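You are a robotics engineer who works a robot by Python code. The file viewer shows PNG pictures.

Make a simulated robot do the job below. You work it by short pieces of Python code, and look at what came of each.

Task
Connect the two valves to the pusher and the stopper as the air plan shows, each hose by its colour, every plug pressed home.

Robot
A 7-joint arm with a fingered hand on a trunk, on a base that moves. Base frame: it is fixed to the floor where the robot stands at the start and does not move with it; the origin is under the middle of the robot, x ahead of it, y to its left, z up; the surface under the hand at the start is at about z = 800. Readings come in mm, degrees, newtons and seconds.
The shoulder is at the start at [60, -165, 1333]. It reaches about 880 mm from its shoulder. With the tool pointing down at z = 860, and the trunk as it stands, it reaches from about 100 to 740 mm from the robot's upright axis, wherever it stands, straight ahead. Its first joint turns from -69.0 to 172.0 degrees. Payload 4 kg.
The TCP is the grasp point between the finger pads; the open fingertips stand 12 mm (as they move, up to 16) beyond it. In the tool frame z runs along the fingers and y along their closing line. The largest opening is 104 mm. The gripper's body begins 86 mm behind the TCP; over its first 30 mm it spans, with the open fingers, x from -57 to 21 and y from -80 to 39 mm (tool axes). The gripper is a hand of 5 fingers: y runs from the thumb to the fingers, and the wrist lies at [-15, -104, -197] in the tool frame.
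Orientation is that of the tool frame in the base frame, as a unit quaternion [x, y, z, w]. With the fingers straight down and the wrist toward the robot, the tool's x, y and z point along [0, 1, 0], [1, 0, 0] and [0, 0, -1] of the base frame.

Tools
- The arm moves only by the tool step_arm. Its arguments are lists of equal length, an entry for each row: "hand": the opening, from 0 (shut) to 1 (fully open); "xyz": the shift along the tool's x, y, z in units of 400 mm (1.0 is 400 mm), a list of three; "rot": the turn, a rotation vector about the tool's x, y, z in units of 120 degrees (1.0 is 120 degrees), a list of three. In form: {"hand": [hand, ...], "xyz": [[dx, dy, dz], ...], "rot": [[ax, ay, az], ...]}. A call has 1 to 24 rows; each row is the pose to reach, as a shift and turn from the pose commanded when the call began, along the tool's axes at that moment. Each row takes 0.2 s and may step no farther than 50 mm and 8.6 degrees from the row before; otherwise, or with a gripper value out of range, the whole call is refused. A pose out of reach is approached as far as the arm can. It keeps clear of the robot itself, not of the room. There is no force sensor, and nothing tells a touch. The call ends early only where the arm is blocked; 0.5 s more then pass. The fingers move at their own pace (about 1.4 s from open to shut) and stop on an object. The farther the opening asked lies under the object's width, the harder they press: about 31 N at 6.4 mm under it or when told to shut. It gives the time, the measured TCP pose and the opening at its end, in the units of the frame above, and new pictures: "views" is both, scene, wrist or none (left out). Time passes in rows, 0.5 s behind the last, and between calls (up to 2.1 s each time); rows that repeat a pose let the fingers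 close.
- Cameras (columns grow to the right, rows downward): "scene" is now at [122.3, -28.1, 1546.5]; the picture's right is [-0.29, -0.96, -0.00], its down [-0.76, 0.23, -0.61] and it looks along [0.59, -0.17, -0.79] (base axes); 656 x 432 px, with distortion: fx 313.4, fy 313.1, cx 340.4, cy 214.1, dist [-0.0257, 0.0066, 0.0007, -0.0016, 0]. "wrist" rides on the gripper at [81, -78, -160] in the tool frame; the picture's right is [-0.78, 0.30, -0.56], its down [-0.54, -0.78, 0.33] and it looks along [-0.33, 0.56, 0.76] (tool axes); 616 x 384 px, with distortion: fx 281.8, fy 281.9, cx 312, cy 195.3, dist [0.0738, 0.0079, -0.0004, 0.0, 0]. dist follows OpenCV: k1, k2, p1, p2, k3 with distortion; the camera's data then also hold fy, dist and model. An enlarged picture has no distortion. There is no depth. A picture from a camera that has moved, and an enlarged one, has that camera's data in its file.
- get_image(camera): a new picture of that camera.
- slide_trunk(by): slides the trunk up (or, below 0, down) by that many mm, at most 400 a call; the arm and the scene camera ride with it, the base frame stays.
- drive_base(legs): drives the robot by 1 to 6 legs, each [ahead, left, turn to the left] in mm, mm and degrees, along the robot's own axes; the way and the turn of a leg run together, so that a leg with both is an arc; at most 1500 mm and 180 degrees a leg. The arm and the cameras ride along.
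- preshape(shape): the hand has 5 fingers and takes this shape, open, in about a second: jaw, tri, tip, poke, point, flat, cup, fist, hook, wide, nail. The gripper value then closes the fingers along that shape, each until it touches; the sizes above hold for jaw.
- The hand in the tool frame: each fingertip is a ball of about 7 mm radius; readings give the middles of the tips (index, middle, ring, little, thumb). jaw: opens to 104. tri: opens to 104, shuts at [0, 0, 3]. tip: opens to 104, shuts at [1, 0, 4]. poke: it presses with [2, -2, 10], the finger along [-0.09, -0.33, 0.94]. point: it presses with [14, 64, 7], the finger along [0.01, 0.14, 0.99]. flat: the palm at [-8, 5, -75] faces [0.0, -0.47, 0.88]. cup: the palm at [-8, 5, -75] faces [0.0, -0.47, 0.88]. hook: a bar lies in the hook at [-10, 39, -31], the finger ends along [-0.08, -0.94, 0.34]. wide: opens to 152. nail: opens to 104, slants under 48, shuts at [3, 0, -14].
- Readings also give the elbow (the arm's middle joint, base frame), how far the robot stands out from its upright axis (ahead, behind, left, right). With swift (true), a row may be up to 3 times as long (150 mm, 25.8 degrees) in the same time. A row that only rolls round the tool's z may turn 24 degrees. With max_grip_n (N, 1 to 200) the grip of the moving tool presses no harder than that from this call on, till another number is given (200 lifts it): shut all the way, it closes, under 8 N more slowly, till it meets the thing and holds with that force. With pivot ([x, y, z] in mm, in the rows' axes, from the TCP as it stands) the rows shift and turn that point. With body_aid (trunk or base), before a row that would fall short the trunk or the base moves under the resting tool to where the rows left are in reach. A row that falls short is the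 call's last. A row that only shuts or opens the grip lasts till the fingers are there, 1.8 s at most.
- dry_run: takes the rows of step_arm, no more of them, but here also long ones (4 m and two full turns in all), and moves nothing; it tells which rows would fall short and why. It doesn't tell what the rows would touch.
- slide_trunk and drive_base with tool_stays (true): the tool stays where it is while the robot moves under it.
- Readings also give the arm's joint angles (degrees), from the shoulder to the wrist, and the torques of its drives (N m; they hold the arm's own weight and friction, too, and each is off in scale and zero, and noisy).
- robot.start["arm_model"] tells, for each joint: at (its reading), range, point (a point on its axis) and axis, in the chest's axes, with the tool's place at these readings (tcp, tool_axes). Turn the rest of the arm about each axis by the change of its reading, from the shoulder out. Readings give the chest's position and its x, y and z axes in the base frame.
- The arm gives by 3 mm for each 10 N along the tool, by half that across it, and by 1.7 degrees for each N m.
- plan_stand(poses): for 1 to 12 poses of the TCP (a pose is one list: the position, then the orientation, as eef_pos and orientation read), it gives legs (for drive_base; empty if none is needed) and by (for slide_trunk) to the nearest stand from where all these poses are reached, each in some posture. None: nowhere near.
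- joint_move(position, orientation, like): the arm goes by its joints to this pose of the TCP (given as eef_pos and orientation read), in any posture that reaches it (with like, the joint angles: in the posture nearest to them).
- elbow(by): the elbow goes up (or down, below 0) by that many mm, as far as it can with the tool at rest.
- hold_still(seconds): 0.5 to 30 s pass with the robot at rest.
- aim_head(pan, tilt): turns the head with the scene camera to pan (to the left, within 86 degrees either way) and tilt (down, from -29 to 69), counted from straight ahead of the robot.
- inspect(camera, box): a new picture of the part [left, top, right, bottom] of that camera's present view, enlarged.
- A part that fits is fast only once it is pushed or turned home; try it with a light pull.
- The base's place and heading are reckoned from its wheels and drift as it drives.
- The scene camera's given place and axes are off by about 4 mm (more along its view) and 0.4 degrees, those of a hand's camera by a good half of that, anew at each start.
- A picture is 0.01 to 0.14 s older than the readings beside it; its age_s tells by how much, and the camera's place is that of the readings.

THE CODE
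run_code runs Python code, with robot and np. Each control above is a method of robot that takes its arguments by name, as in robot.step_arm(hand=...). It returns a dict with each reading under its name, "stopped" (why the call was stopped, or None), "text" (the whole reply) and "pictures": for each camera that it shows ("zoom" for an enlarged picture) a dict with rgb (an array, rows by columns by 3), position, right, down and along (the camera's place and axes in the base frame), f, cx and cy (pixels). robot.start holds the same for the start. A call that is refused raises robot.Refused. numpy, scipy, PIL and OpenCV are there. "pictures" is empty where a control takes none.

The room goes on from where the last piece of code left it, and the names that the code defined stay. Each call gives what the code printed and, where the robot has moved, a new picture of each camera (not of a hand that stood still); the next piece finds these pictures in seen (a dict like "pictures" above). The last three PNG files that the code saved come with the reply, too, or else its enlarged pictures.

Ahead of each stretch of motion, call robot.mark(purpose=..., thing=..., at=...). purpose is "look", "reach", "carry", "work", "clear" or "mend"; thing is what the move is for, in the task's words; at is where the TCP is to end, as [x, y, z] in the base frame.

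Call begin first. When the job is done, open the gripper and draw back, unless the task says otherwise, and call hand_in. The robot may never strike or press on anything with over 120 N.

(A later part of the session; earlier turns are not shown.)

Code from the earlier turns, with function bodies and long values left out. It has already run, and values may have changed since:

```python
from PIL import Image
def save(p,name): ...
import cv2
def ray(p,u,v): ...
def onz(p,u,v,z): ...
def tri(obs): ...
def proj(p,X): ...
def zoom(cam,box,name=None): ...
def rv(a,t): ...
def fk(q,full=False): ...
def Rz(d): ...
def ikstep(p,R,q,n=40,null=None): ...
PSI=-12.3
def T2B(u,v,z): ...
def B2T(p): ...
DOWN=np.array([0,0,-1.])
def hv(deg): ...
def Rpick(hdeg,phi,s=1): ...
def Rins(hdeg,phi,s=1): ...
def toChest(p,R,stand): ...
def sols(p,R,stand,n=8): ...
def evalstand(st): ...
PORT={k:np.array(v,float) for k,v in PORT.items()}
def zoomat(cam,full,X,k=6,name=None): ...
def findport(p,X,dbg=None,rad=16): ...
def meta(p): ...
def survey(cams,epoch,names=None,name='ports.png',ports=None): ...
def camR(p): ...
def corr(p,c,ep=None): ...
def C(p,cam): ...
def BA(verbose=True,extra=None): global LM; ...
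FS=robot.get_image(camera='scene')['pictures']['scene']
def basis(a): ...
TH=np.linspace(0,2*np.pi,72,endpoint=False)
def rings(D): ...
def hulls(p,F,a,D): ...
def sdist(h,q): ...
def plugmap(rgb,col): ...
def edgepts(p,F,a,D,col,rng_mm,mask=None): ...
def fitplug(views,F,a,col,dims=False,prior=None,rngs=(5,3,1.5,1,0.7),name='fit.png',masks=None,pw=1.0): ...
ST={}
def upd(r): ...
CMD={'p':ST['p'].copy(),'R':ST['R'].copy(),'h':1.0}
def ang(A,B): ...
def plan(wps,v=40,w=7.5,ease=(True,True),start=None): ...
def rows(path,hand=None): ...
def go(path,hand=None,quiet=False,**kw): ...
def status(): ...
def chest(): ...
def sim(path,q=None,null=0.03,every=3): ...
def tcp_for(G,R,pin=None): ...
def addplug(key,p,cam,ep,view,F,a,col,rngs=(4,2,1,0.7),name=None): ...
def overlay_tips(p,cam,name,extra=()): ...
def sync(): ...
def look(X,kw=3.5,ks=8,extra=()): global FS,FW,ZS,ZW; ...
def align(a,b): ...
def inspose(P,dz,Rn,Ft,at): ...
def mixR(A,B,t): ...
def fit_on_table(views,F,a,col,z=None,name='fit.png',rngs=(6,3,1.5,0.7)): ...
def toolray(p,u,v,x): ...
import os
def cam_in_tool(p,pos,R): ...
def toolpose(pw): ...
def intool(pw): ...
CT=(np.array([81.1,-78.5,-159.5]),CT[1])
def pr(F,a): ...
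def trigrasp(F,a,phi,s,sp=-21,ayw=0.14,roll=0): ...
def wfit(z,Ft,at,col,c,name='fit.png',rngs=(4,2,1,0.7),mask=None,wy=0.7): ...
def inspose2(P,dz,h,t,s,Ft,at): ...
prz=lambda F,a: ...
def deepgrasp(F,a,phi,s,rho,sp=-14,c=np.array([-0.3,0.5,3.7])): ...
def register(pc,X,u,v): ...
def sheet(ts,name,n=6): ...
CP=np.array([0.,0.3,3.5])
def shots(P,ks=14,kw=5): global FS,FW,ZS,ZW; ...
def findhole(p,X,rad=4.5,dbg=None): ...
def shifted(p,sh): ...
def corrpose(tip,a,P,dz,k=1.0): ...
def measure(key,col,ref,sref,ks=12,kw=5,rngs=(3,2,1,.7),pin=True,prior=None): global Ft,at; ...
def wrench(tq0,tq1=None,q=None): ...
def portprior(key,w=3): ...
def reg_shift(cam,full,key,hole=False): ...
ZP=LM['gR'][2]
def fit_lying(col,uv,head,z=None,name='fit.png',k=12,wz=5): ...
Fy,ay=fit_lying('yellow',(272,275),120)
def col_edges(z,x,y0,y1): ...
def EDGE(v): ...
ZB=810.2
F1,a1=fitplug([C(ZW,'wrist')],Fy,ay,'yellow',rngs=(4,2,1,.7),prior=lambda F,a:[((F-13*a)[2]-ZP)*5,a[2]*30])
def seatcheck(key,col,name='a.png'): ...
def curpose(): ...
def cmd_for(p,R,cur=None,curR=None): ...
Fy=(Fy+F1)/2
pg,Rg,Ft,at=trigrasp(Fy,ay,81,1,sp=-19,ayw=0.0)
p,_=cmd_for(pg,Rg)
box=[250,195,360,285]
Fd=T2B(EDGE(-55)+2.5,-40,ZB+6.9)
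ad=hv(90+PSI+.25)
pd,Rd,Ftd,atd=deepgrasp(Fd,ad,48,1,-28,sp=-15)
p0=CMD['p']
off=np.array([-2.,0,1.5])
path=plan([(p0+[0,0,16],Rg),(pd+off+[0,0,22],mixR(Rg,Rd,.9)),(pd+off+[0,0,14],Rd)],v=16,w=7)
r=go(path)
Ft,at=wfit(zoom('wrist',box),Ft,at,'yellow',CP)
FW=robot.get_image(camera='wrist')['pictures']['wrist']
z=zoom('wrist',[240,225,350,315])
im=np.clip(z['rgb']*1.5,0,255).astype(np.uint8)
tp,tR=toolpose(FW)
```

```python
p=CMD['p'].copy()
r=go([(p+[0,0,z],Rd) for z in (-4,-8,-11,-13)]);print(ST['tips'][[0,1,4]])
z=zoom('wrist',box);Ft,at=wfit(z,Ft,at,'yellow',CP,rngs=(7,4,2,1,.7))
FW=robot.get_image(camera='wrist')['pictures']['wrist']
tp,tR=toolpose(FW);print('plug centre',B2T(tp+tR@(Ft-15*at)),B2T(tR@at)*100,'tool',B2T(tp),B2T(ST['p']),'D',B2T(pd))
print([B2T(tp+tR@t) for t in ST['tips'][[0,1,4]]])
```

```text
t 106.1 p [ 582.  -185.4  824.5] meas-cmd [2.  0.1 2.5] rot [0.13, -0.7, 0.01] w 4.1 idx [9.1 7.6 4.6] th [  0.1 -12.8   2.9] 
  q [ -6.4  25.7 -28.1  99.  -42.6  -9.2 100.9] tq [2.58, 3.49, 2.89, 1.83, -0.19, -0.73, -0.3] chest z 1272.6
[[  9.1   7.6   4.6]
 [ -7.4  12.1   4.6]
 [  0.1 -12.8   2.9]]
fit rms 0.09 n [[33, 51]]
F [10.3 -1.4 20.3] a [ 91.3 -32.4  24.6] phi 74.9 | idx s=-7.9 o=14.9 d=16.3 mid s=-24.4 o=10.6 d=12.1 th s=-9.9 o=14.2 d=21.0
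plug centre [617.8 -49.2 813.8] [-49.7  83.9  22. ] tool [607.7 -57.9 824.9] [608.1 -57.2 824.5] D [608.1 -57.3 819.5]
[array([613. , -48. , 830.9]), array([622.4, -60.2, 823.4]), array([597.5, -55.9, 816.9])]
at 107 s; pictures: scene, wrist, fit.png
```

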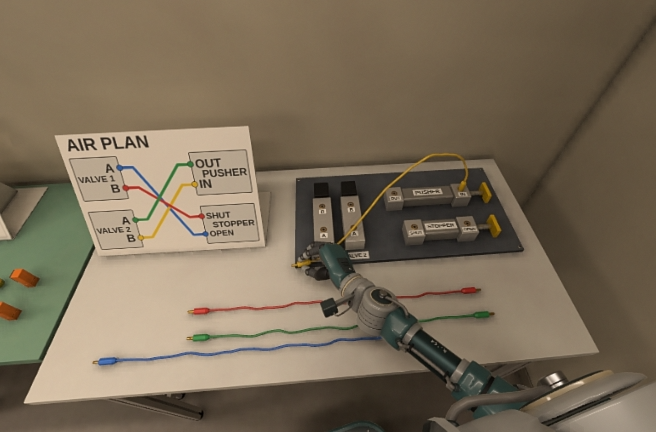

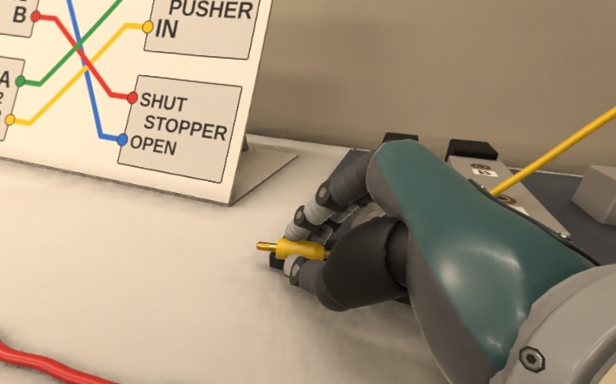

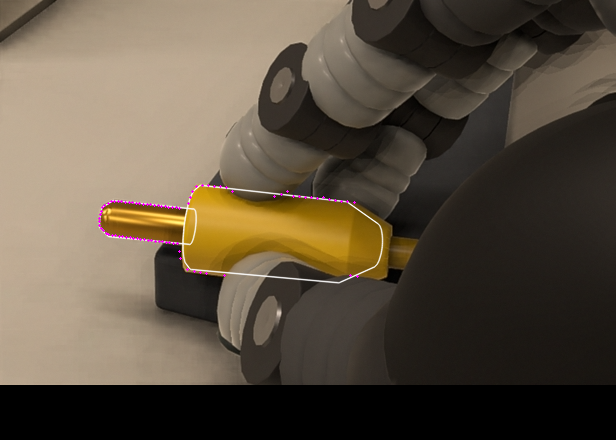

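```python
Ft,at=wfit(z,np.array([11.,-2,16.]),np.array([.78,0,.62]),'yellow',np.array([0,-1.5,6]),rngs=(4,2,1,.7),wy=1.5)
print('plug centre',B2T(tp+tR@(Ft-15*at)),B2T(tR@at)*100)
zs=zoomat('scene',robot.get_image(camera='scene')['pictures']['scene'],tp,12,'a.png')
```

```text
fit rms 0.09 n [[40, 47]]
F [12.1 -3.5 15.6] a [ 74.8 -13.2  65.1] phi 49.0 | idx s=-10.9 o=6.3 d=11.6 mid s=-23.8 o=-4.5 d=13.4 th s=-16.0 o=1.7 d=11.6
plug centre [608.1 -53.3 820.9] [-13.1  99.   -4.6]
at 107 s; pictures: fit.png, a.png
```

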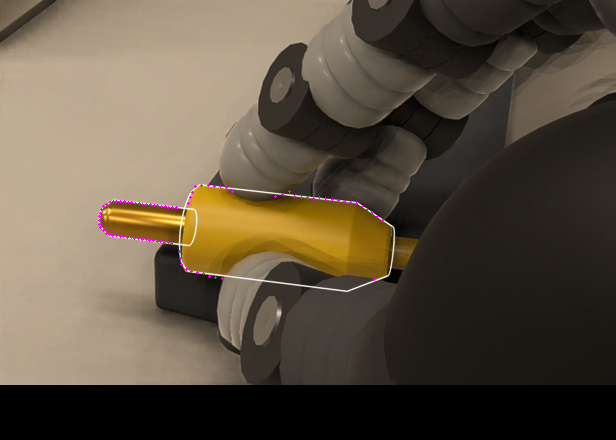

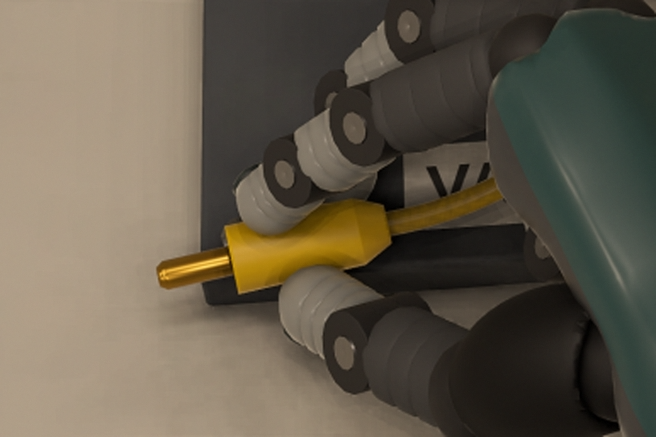

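```python
def report(Ft,at):
    s='in hand F %s a %s phi %.1f |'%(Ft,at*100,np.degrees(np.arctan2(abs(at[0]),at[2])))
    n=np.cross([0,1,0],at);n*=np.sign(n[2])/np.linalg.norm(n)
    for nm,t in zip(('idx','mid','th'),ST['tips'][[0,1,4]]): s+=' %s s=%.1f o=%.1f d=%.1f'%(nm,(t-Ft)@at,(Ft-t)@n,np.linalg.norm(np.cross(t-Ft,at)))
    print(s)
def bothfit(col,Ft,at,rngs=(4,2,1,.7),name='fit.png',ks=12,kw=5.5):
    global FW,FS,ZW,ZS
    FW=robot.get_image(camera='wrist')['pictures']['wrist'];FS=robot.get_image(camera='scene')['pictures']['scene'];tp,tR=toolpose(FW)
    X=tp+tR@(Ft-8*at);ZW=zoomat('wrist',FW,X,kw);ZS=zoomat('scene',FS,X,ks)
    F,a=fitplug([C(ZS,'scene'),C(ZW,'wrist')],tp+tR@Ft,tR@at,col,rngs=rngs,name=name)
    Ft=tR.T@(F-tp);at=tR.T@a;report(Ft,at);print('centre',B2T(F-15*a),'axis',B2T(a)*100);return Ft,at
Ft,at=bothfit('yellow',Ft,at)
```

```text
fit rms 0.08 n [[47, 55], [41, 49]]
in hand F [11.9 -3.5 15.4] a [ 78.8 -15.7  59.6] phi 52.9 | idx s=-10.4 o=6.9 d=11.8 mid s=-24.1 o=-3.0 d=12.3 th s=-15.3 o=2.8 d=12.2
centre [609.  -53.5 820.2] axis [-18.5  98.3   0.1]
at 107 s; pictures: fit.png
```

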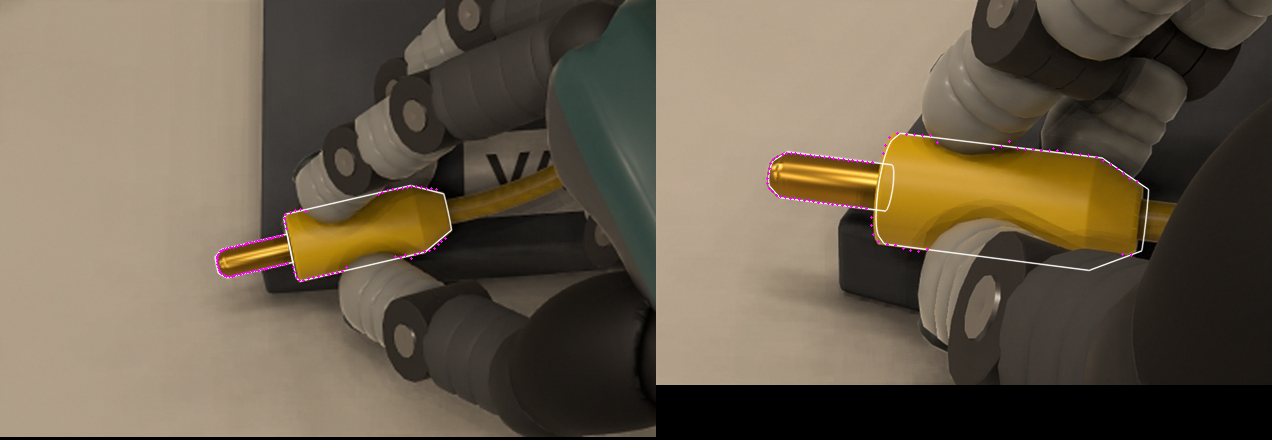

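```python
ZB=812.0
p=CMD['p'].copy();n=T2B(0.4,0,-0.92)
r=go([(p+n*d,Rd) for d in (1.5,3.5,4.5)],max_grip_n=3)
Ft,at=bothfit('yellow',Ft-2*np.array([-.6,0,.8]),at)
tp,tR=toolpose(FW);print([B2T(tp+tR@t) for t in ST['tips'][[0,1,4]]])
```

```text
t 107.7 p [ 581.7 -186.6  823.8] meas-cmd [-0.  -0.7  6. ] rot [0.09, -1.29, 0.15] w 3.7 idx [9.1 7.6 4.6] th [  1.2 -13.3   3.6] 
  q [ -6.7  24.9 -27.2  98.3 -43.3  -8.  100.6] tq [1.08, 3.69, 3.47, 0.54, -0.22, -1.65, -0.4] chest z 1274.1
fit rms 0.08 n [[48, 55], [41, 49]]
in hand F [12.6 -3.1 16.1] a [ 78.  -15.   60.8] phi 52.0 | idx s=-11.4 o=6.9 d=11.4 mid s=-25.1 o=-4.2 d=11.1 th s=-15.0 o=2.8 d=12.9
centre [609.4 -53.6 819.2] axis [-17.3  98.5  -0.7]
[array([613.3, -49.2, 829.7]), array([622. , -61.7, 820.7]), array([597.3, -55.8, 815.5])]
at 108 s; pictures: scene, wrist, fit.png
```

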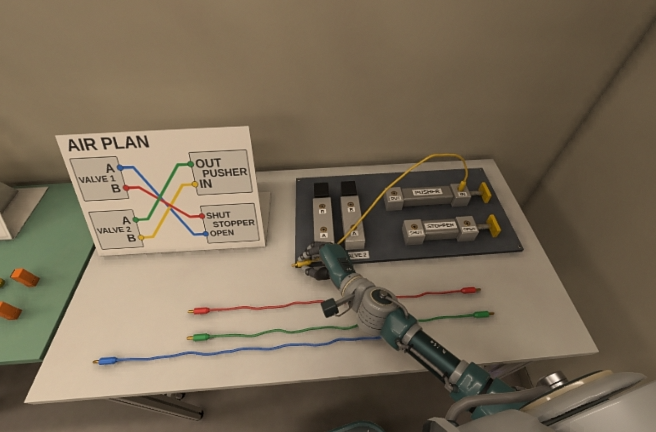

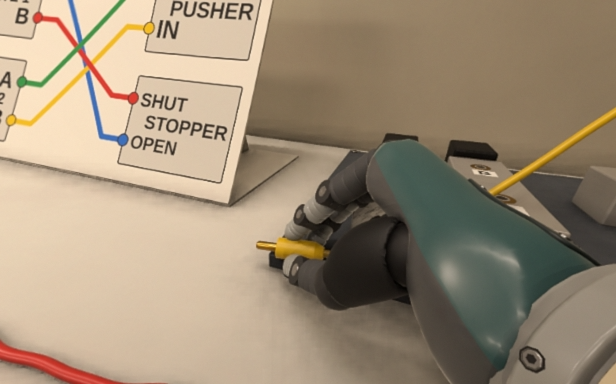

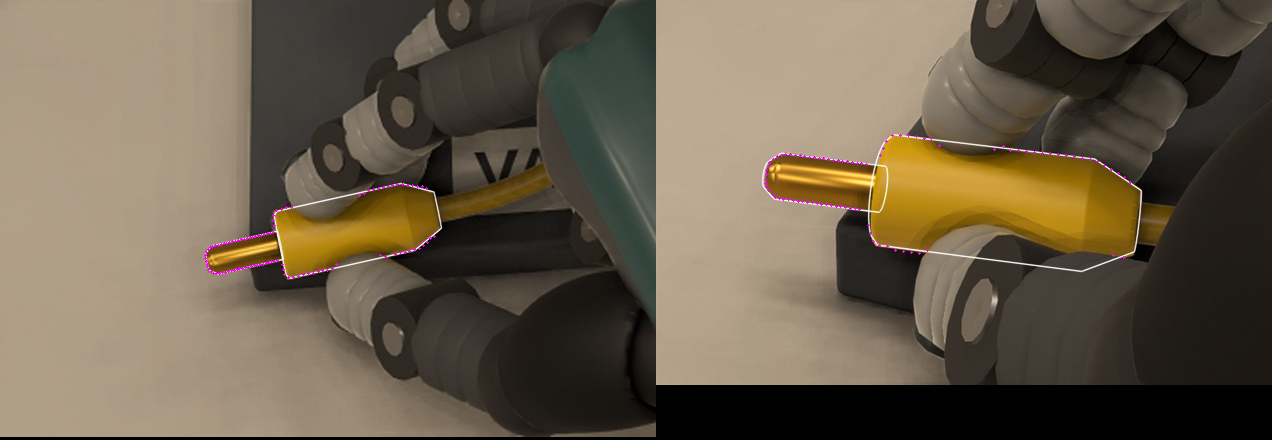

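```python
piv=CMD['p']+CMD['R']@np.array([-9,13,4.]);ax=hv(95+PSI)
def about(p,R,piv,ax,deg):
    Q=rv(ax,np.radians(deg));return piv+Q@(p-piv),Q@R
pa=[about(CMD['p'],CMD['R'],piv,ax,d) for d in (-4,-9)]
print([B2T(pa[-1][0]+pa[-1][1]@t)-B2T(CMD['p']+CMD['R']@t) for t in ST['tips'][[0,1,4]]])
pa=[(x[0]+[0,0,1.0],x[1]) for x in pa]
r=go(pa+pa[-1:])
Ft,at=bothfit('yellow',Ft,at)
tp,tR=toolpose(FW);print([B2T(tp+tR@t) for t in ST['tips'][[0,1,4]]])
```

```text
[array([-1.1, -0.1, -1.5]), array([ 0.2,  0. , -0.2]), array([ 1.3,  0.1, -4. ])]
t 108.8 p [ 585.  -186.8  821.1] meas-cmd [ 3.4 -0.9  4.7] rot [0.31, -0.7, 0.08] w 3.7 idx [ 9.5 10.   6. ] th [  1.3 -13.2   3.1] 
  q [-12.3   9.2 -11.   93.2 -53.   10.4  91.5] tq [0.01, 1.38, 1.33, 1.73, -0.31, -0.64, -0.53] chest z 1273.4
fit rms 0.09 n [[57, 54], [48, 48]]
in hand F [15.8 -2.6 12.3] a [ 77.4 -10.3  62.4] phi 51.1 | idx s=-10.1 o=1.0 d=11.6 mid s=-26.0 o=-8.2 d=13.8 th s=-15.9 o=-1.9 d=12.5
centre [610.6 -53.8 819.9] axis [-12.3  99.2  -0.2]
[array([618.5, -47.9, 827.8]), array([625.7, -63. , 820.3]), array([602.2, -55.7, 810.8])]
at 110 s; pictures: scene, wrist, fit.png
```

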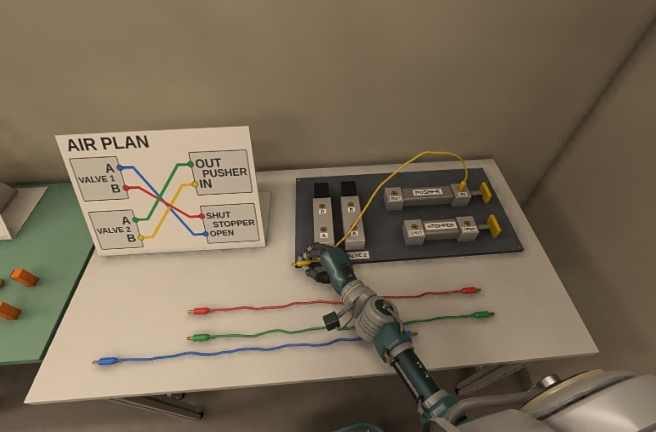

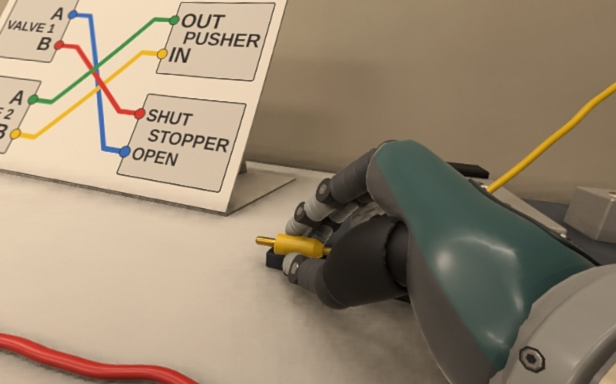

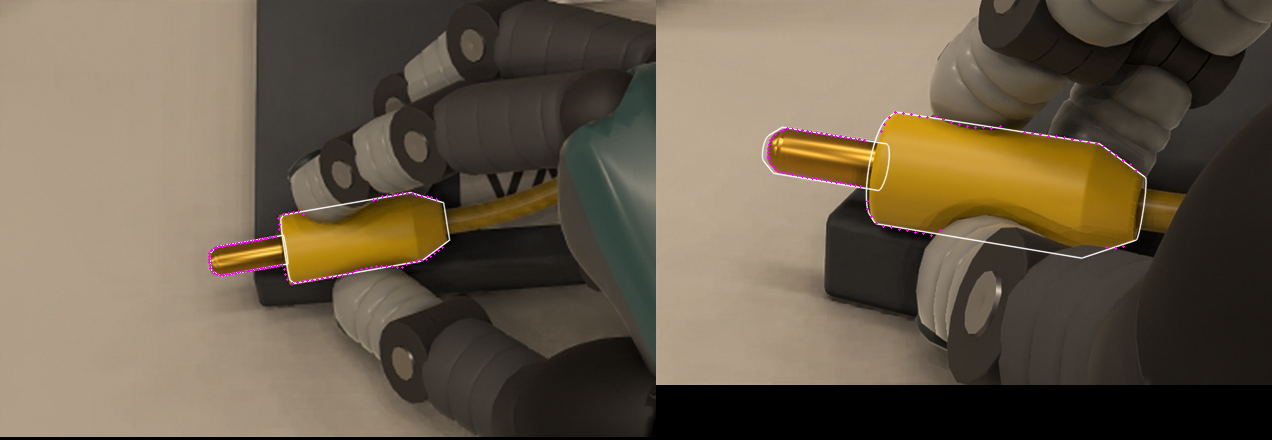

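```python
robot.mark(purpose='carry',thing='yellow hose plug to valve 2 port B',at=[float(x) for x in PORT['V2B']+[0,0,20]])
p=CMD['p'].copy();R=CMD['R']
r=go([(p+T2B(u,0,z),R) for u,z in ((0,3),(-1,7),(-2,14),(-2,22),(-2,26))],max_grip_n=6)
Ft,at=bothfit('yellow',Ft,at)
```

```text
t 111.7 p [ 580.8 -186.4  841.2] meas-cmd [ 1.1 -1.  -1.2] rot [0.02, -0.17, -0.02] w 0.8 idx [8.2 6.8 5.2] th [ -0.8 -14.8   4.2] 
  q [-12.4  14.4 -15.6  98.4 -51.7   3.6  94.6] tq [3.76, 0.84, 1.57, 5.3, -0.04, 0.87, -0.08] chest z 1274.3
fit rms 0.07 n [[43, 53], [45, 48]]
in hand F [13.1 -5.6 14.3] a [ 73.2 -17.2  66. ] phi 48.0 | idx s=-11.7 o=3.5 d=11.1 mid s=-25.1 o=-8.0 d=13.9 th s=-15.2 o=-1.8 d=12.1
centre [606.8 -54.5 838.2] axis [-14.2  98.6  -9.2]
at 112 s; pictures: scene, wrist, fit.png
```

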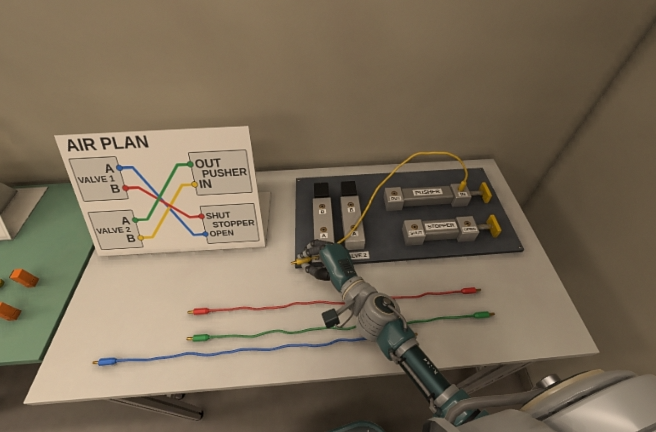

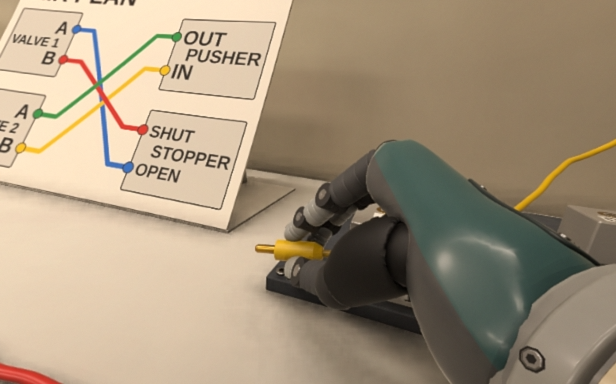

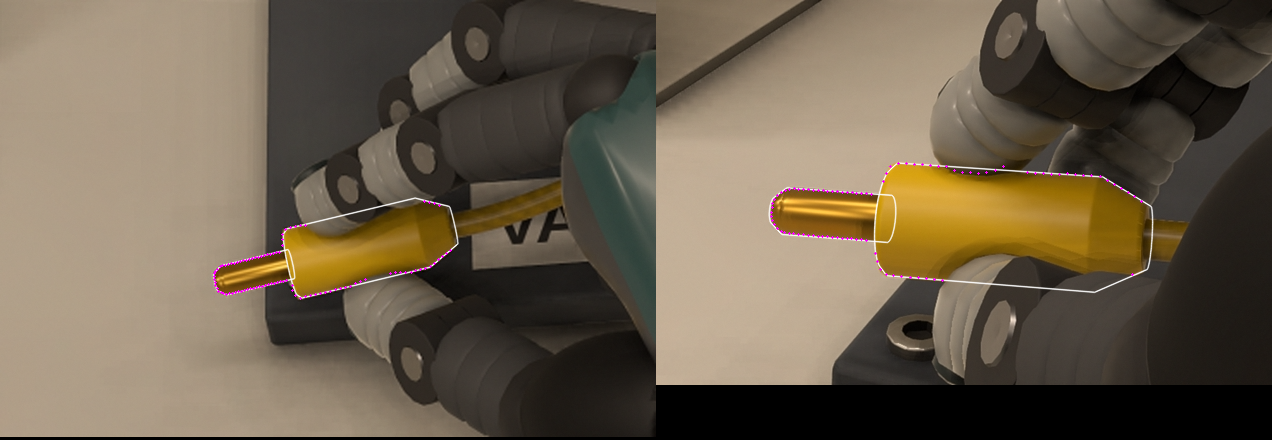

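```python
fs=C(FS,'scene');b=B2T(onz(fs,263,247,800));bl=B2T(onz(fs,95,256,800));o,d=ray(fs,248,126);o=B2T(o);d=B2T(d);print('sign bottom',b,bl,'top right',o+d*(b[1]-o[1])/d[1])
ph,Rh=inspose2(PORT['V2B'],9,-80,48,1,Ft,at)
p0=CMD['p'];R0=CMD['R']
path=plan([(p0+T2B(5,0,55),mixR(R0,Rh,.12)),(T2B(745,-85,975),mixR(R0,Rh,.5)),(T2B(795,-150,945),mixR(R0,Rh,.88)),(ph+[0,0,14],Rh),(ph,Rh)],v=30,w=6.5)
print(len(path),ang(R0,Rh),robot.dry_run(**rows(path[:24]))['text'])
for p,R in path[::3]+path[-1:]: print(B2T(p),'cam',B2T(p+R@CT[0]),'wrist',B2T(p+R@np.array([-15,-104,-197])),'plug',B2T(R@at)*100)
```

```text
sign bottom [675.3  52.1 800. ] [679.6 478.3 800. ] top right [ 849.    52.1 1045.8]
17 90.41845461939324 every row is in reach
fingertips at the last pose, as now bent (base frame): [[714.0, -335.0, 886.0], [713.0, -346.0, 899.0], [691.0, -305.0, 954.0], [688.0, -309.0, 966.0], [691.0, -340.0, 890.0]]
[606.8 -57.7 852.9] cam [ 440.4 -101.2  945.6] wrist [ 441.1 -198.7  903.2] plug [-13.2  98.3 -12.4]
[642.1 -64.1 915.5] cam [ 478.1  -64.9 1021.7] wrist [ 468.3 -169.7 1007.5] plug [ -5.6  92.2 -38.3]
[716.7 -79.2 958.7] cam [ 560.8  -29.6 1065.4] wrist [ 540.2 -132.1 1084.7] plug [  0.6  76.2 -64.8]
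[ 762.1 -107.3  964.7] cam [ 618.8  -10.9 1056.1] wrist [ 590.   -99.8 1106.7] plug [  3.5  52.4 -85.1]
[ 789.9 -143.4  948. ] cam [ 662.7   -8.6 1009.8] wrist [ 629.   -74.2 1086.4] plug [  2.9  23.3 -97.2]
[ 759.3 -178.2  903. ] cam [645.2 -23.  935.4] wrist [ 610.4  -66.3 1026. ] plug [   0.     0.1 -100. ]
[ 759.1 -178.4  896. ] cam [645.  -23.1 928.2] wrist [ 610.2  -66.2 1018.9] plug [   0.    -0.1 -100. ]
at 112 s; pictures: scene, wrist
```

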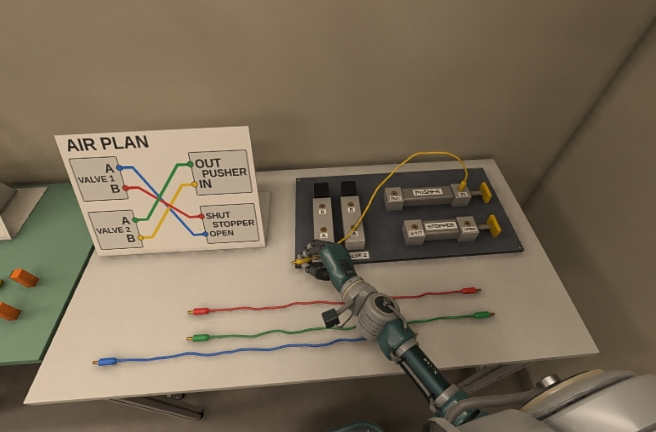

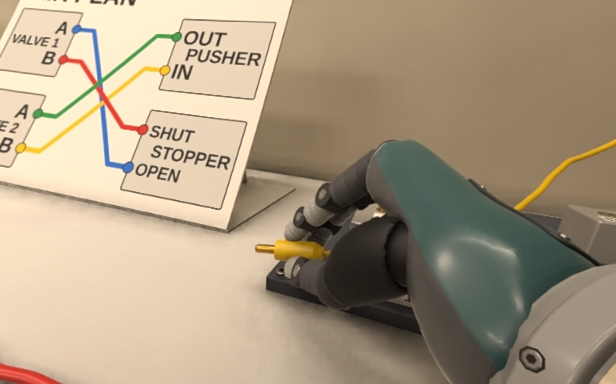

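```python
r=go(path,max_grip_n=7);print(ST['tips'][[0,1,4]],r['elbow'])
shots(PORT['V2B'],12,5);save(ZS,'s.png');save(ZW,'w.png')
```

```text
t 116.5 p [ 705.2 -337.1  895.9] meas-cmd [ 1.6 -1.  -0.1] rot [0.11, -0.07, -0.19] w 2.6 idx [10.6  5.8  4.8] th [ -1.5 -14.6   3.3] 
  q [ 43.8  25.  -64.7  83.3 -15.8 -91.6  40.6] tq [11.6, 1.42, 5.6, 3.17, -0.83, -0.08, -0.01] chest z 1272.8
[[ 10.6   5.8   4.8]
 [ -9.    8.8   3.2]
 [ -1.5 -14.6   3.3]] [364.6, -426.8, 1048.3]
at 116 s; pictures: scene, wrist, s.png, w.png
```

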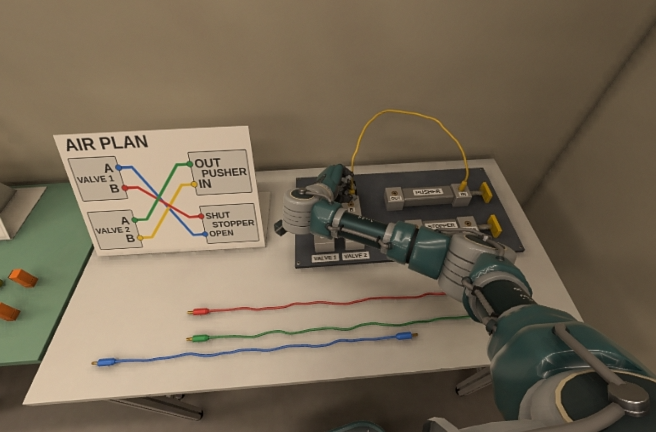

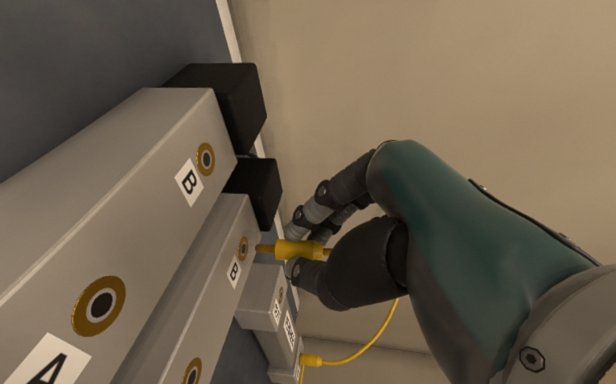

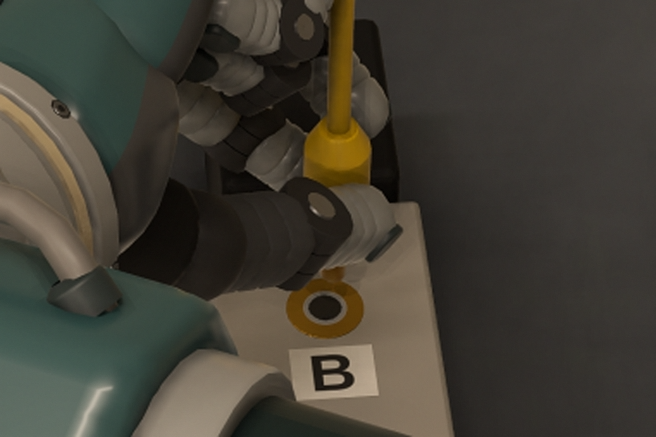

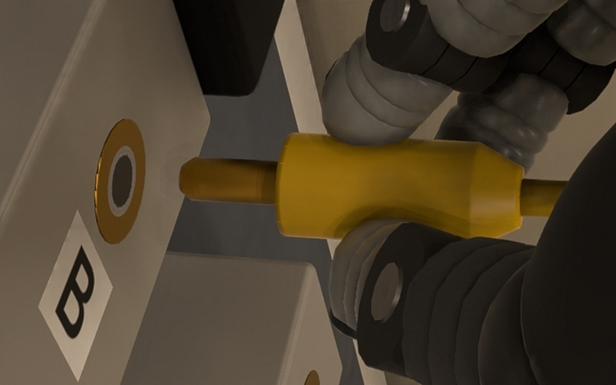

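```python
tip,a=measure('V2B','yellow','V2B','V2B');report(Ft,at)
```

```text
fit rms 0.06 n [[26, 4], [47, 48]]
shifts [-0.2 -0.  -0.1] [-0.3  0.1 -0.6] tip-port [ 2.8 -1.9  7.9] face-port [ 2.9 -1.8 22.8] axis [  -1.1   -0.6 -100. ] in hand [12.5 -4.5 16. ] [ 72.6 -18.4  66.2]
in hand F [12.5 -4.5 16. ] a [ 72.6 -18.4  66.2] phi 47.6 | idx s=-10.7 o=6.9 d=10.9 mid s=-26.5 o=-5.1 d=9.9 th s=-16.7 o=-0.1 d=13.4
at 116 s; pictures: fit.png
```

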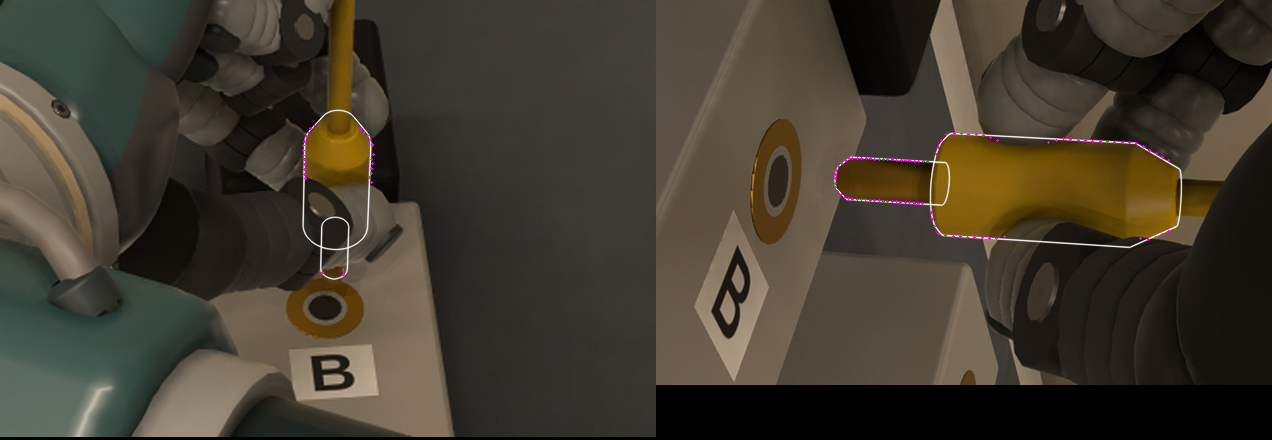

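```python
robot.mark(purpose='work',thing='press yellow plug into valve 2 B',at=[float(x) for x in CMD['p']+[0,0,-23]])
pz,Rz_=corrpose(tip,a,PORT['V2B'],0)
r=go([(pz+[0,0,z],Rz_) for z in (5,2.5,1.5)]);h0=r['joint torques']
tip,a=measure('V2B','yellow','V1B','V1B')
```

```text
t 117.3 p [ 702.7 -333.1  888.6] meas-cmd [ 1.8  0.6 -1. ] rot [-0.16, -0.05, -0.15] w 2.6 idx [10.6  5.8  4.8] th [ -1.5 -14.6   3.3] 
  q [ 43.   24.6 -65.1  83.  -17.  -91.5  41.8] tq [10.99, 0.99, 5.33, 2.6, -0.95, 0.06, 0.1] chest z 1272.8
reg off [-3.   3.8 -3.1]
fit rms 0.07 n [[24, 0], [44, 34]]
shifts [0. 0. 0.] [-0.3 -0.3 -0.1] tip-port [-0.2  0.3  1.7] face-port [-0.3  0.5 16.6] axis [   0.7   -1.4 -100. ] in hand [12.7 -4.7 15.4] [ 72.  -18.1  67. ]
at 117 s; pictures: scene, wrist, fit.png
```

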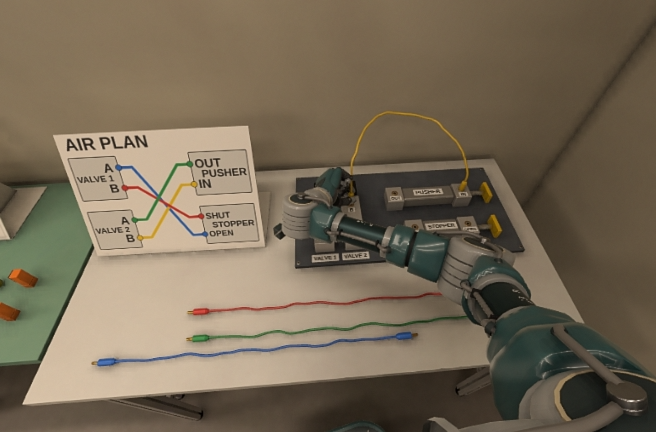

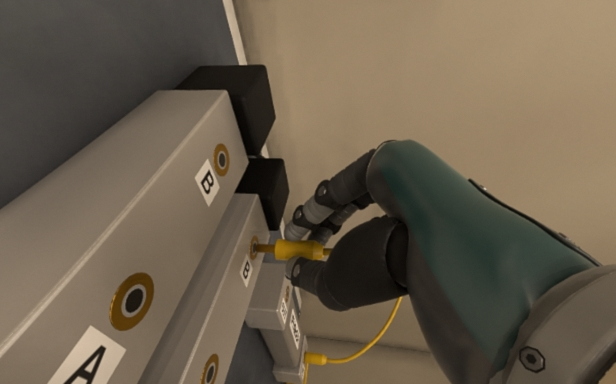

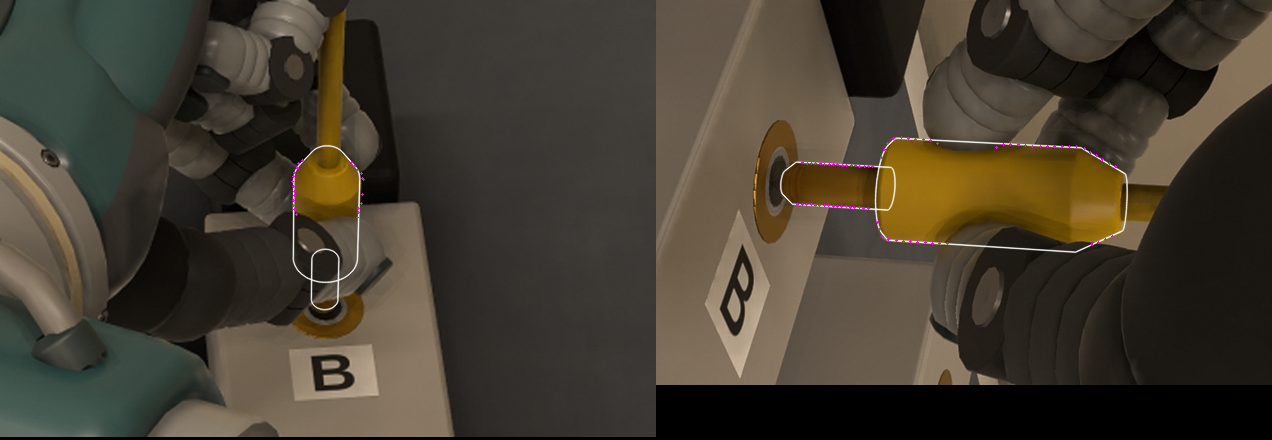

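```python
p=CMD['p']-(tip-PORT['V2B']);R=CMD['R']
r=go([(p+[0,0,z],R) for z in (-1,-4.5,-8)],max_grip_n=9);wrench(h0)
tip,a=measure('V2B','yellow','V1B',None,pin=False);Image.open('fit.png').save('a.png')
if (tip-PORT['V2B'])[2]<-4:
    r=go([(p+[0,0,z],R) for z in (-9,-12,-16,-20,-23,-25)],max_grip_n=26);wrench(h0);print(ST['tips'][[0,1,4]])
    tip,a=measure('V2B','yellow','V1B',None,pin=False,prior=portprior('V2B'),rngs=(5,3,2,1,.7));report(Ft,at)
```

```text
t 118.3 p [ 702.3 -333.1  881.3] meas-cmd [1.3 1.  1.4] rot [-0.28, -0.1, -0.05] w 2.2 idx [10.   7.   5.6] th [ -1.5 -13.1   3.3] 
  q [ 42.6  24.1 -65.2  81.6 -17.6 -90.6  42.5] tq [9.66, 1.12, 4.83, 2.23, -0.25, 0.05, 0.14] chest z 1272.2
force by hand (u,v,z) [-0.45 -0.12 -2.77] resid [ 0.4   0.17  0.14  0.13  0.14 -0.01 -0.  ] | with moment [-0.44 -0.64 -1.8 ] [0.23 0.26 0.06]
fit rms 0.05 n [[28, 0], [44, 14]]
shifts [0. 0. 0.] [-0.5 -0.  -0.8] tip-port [ 0.   0.3 -5.3] face-port [0.2 0.7 9.6] axis [  -0.8   -2.4 -100. ] in hand [12.2 -4.6 14.6] [ 71.4 -19.7  67.2]
t 119.8 p [ 704.2 -331.1  873.9] meas-cmd [ 3.2  3.  11. ] rot [0.03, -1.37, -0.08] w 0.1 idx [10.   7.   5.6] th [-8.  -6.7  1. ] 
  q [ 42.1  23.4 -65.2  79.7 -18.9 -88.9  44.1] tq [1.87, 1.78, 0.92, -1.03, 2.26, 0.41, 0.27] chest z 1273.2
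force by hand (u,v,z) [  0.57  -1.35 -17.37] resid [ 0.6   0.27 -1.07  0.01  0.08  0.04 -0.09] | with moment [  0.73  -1.41 -17.28] [-0.04  0.09  0.1 ]
[[ 10.    7.    5.6]
 [-13.4   6.5   4.6]
 [ -8.   -6.7   1. ]]
fit rms 0.06 n [[20, 0], [46, 13]]
shifts [0. 0. 0.] [-0.8 -0.6 -0.8] tip-port [-0.4 -0.4 -5.9] face-port [2.4 2.3 8.5] axis [-18.3 -18.1 -96.6] in hand [ 7.7 -3.4 11.3] [ 56.9 -40.6  71.5]
in hand F [ 7.7 -3.4 11.3] a [ 56.9 -40.6  71.5] phi 38.5 | idx s=-7.0 o=5.3 d=9.8 mid s=-20.8 o=-12.4 d=12.5 th s=-15.0 o=-5.9 d=11.8
at 121 s; pictures: scene, wrist, a.png, fit.png
```

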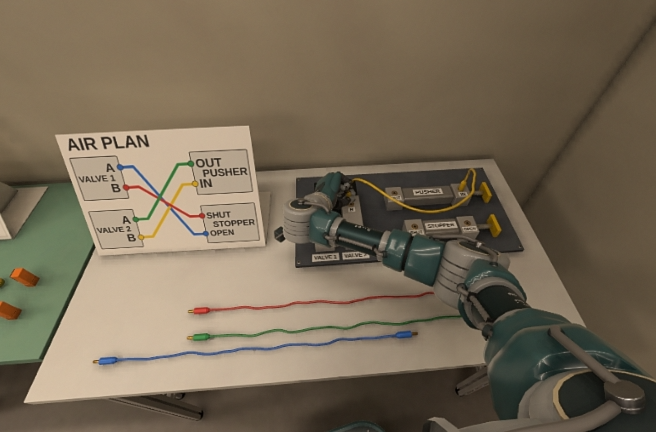

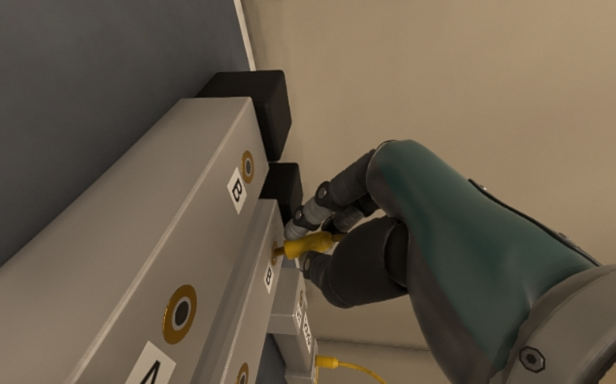

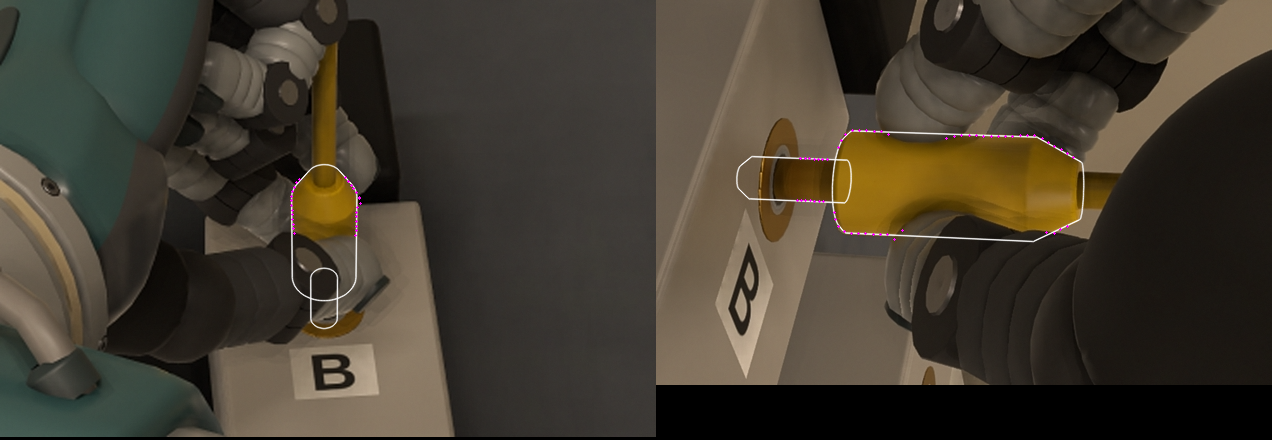

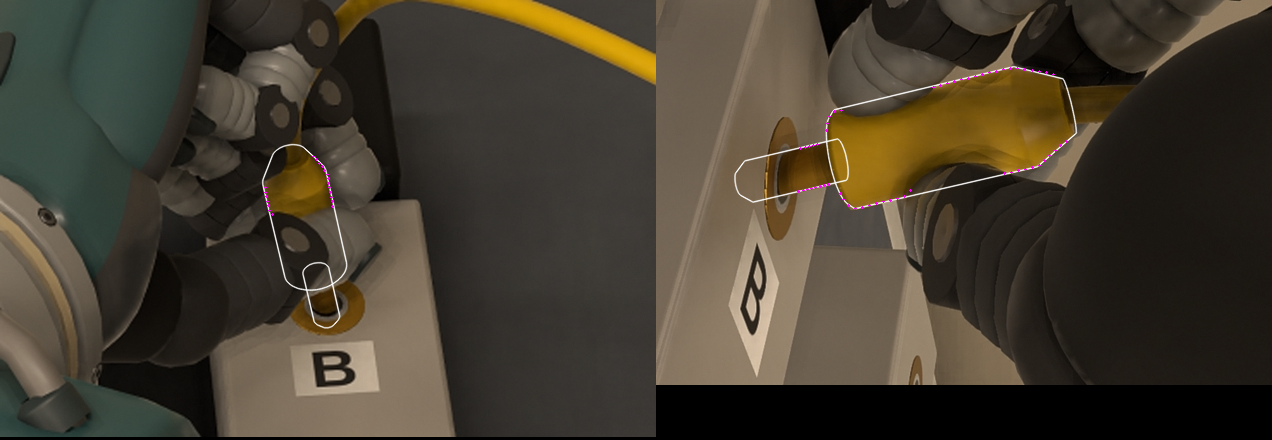

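```python
robot.mark(purpose='mend',thing='yellow plug tilted in valve 2 B',at=[float(x) for x in CMD['p']+[0,0,13]])
p=CMD['p'].copy();R=CMD['R']
r=go([(p+[0,0,z],R) for z in (4,8,11,12)],max_grip_n=6);wrench(h0);print(ST['tips'][[0,1,4]])
tip,a=measure('V2B','yellow','V1B',None,pin=False,prior=portprior('V2B'),rngs=(7,5,3,2,1,.7));report(Ft,at)
tp,tR=toolpose(FW)
for nm,t in zip(('idx','mid','th'),ST['tips'][[0,1,4]]): print(nm,B2T(tp+tR@t-PORT['V2B']))
```

```text
t 122.3 p [ 703.2 -337.2  874.8] meas-cmd [ 2.2 -3.1 -0.1] rot [-0.23, -0.55, -0.28] w 0.0 idx [11.4  7.3  5.9] th [-5.8 -8.2  2.3] 
  q [ 42.   24.1 -65.1  80.9 -18.5 -89.8  43.2] tq [10.05, -0.7, 3.72, 4.12, -0.09, 0.24, 0.16] chest z 1272.5
force by hand (u,v,z) [-3.44  2.8  -0.92] resid [ 0.67  0.6  -0.55  0.49  0.18  0.03 -0.01] | with moment [-4.96  0.99  0.91] [0.47 0.21 0.49]
[[11.4  7.3  5.9]
 [-8.7  4.6  3.1]
 [-5.8 -8.2  2.3]]
fit rms 0.08 n [[24, 0], [61, 12]]
shifts [0. 0. 0.] [-0.5 -0.1 -1. ] tip-port [-0.2 -0.3 -5.9] face-port [1.  1.7 8.8] axis [ -7.7 -12.9 -98.9] in hand [11.1 -3.5  7.6] [ 63.2 -28.7  72. ]
in hand F [11.1 -3.5  7.6] a [ 63.2 -28.7  72. ] phi 41.3 | idx s=-4.2 o=1.3 d=10.1 mid s=-18.1 o=-11.9 d=12.3 th s=-13.2 o=-9.2 d=12.8
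idx [11.5  5.  12.9]
mid [ 7.7 -7.2 28.9]
th [-4.8 -6.8 24.8]
at 124 s; pictures: scene, wrist, fit.png
```

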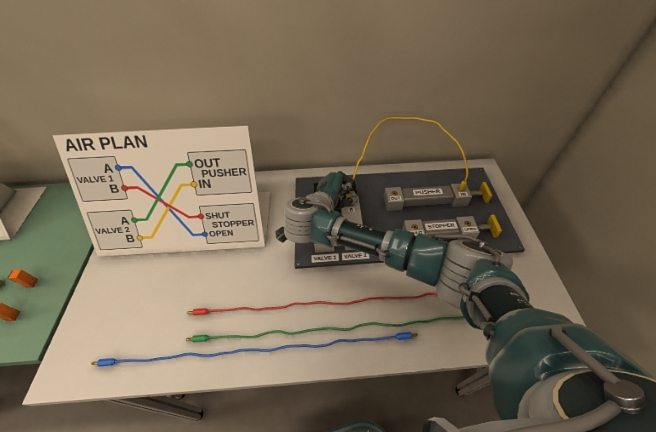

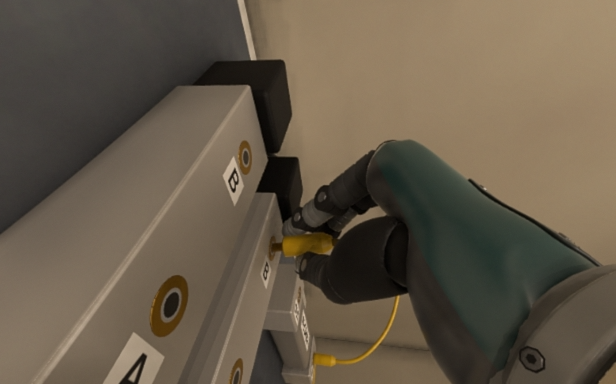

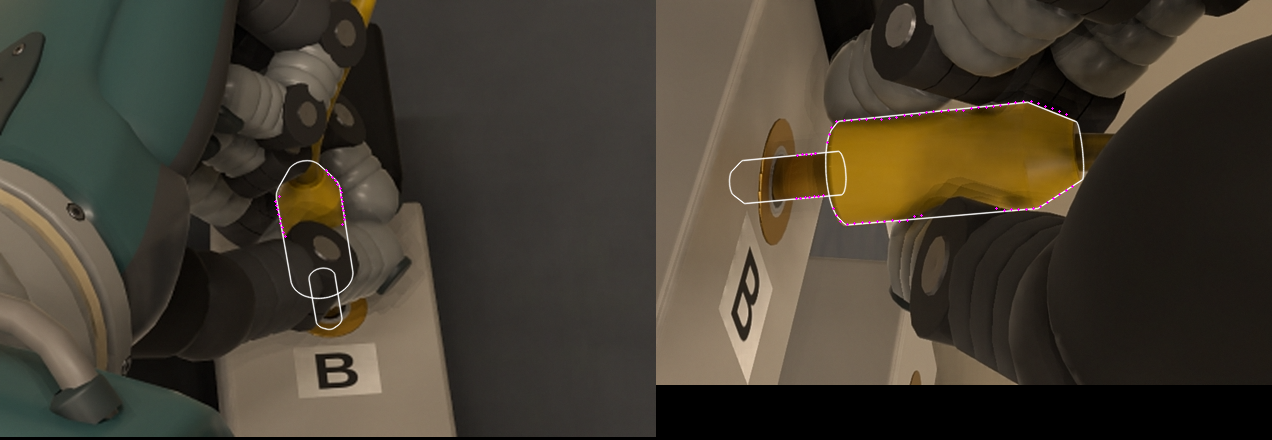

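```python
R=CMD['R'];p0=CMD['p'].copy();p=np.array([702.4,-331.1,881.6])-[1.7,0.6,-0.5];print(p-p0)
r=go([(p0,R),(p0*.5+p*.5,R),(p,R),(p,R)],[0.19]*4);print(ST['tips'][[0,1,4]]);h0=r['joint torques']
tp,tR=ST['p'],ST['R'];Ft=tR.T@(PORT['V2B']+[0,0,9]-tp);at=tR.T@DOWN
tip,a=measure('V2B','yellow','V1B',None,pin=False,prior=portprior('V2B'),rngs=(7,5,3,2,1,.7));report(Ft,at)
```

```text
[-0.3  2.4  7.2]
t 126.4 p [ 702.2 -332.7  880.6] meas-cmd [ 1.5 -1.  -1.5] rot [-0.06, -0.31, -0.11] w 20.1 idx [ 9.4 17.1  3. ] th [  0.3 -17.9   2.7] 
  q [ 42.2  24.  -64.8  81.9 -18.  -90.6  42.4] tq [11.35, 1.11, 5.17, 3.05, -0.89, -0.03, 0.07] chest z 1270.8
[[  9.4  17.1   3. ]
 [ -8.2  16.1   4.7]
 [  0.3 -17.9   2.7]]
fit rms 0.06 n [[42, 0], [70, 13]]
shifts [0. 0. 0.] [-0.2 -0.  -0.4] tip-port [-0.2  0.3 -6. ] face-port [1.  0.6 8.9] axis [ -8.5  -1.4 -99.6] in hand [11.5 -3.4 16. ] [ 71.3 -27.1  64.7]
in hand F [11.5 -3.4 16. ] a [ 71.3 -27.1  64.7] phi 47.8 | idx s=-15.5 o=8.2 d=18.9 mid s=-26.7 o=-4.8 d=13.6 th s=-12.7 o=2.4 d=18.8
at 127 s; pictures: scene, wrist, fit.png
```

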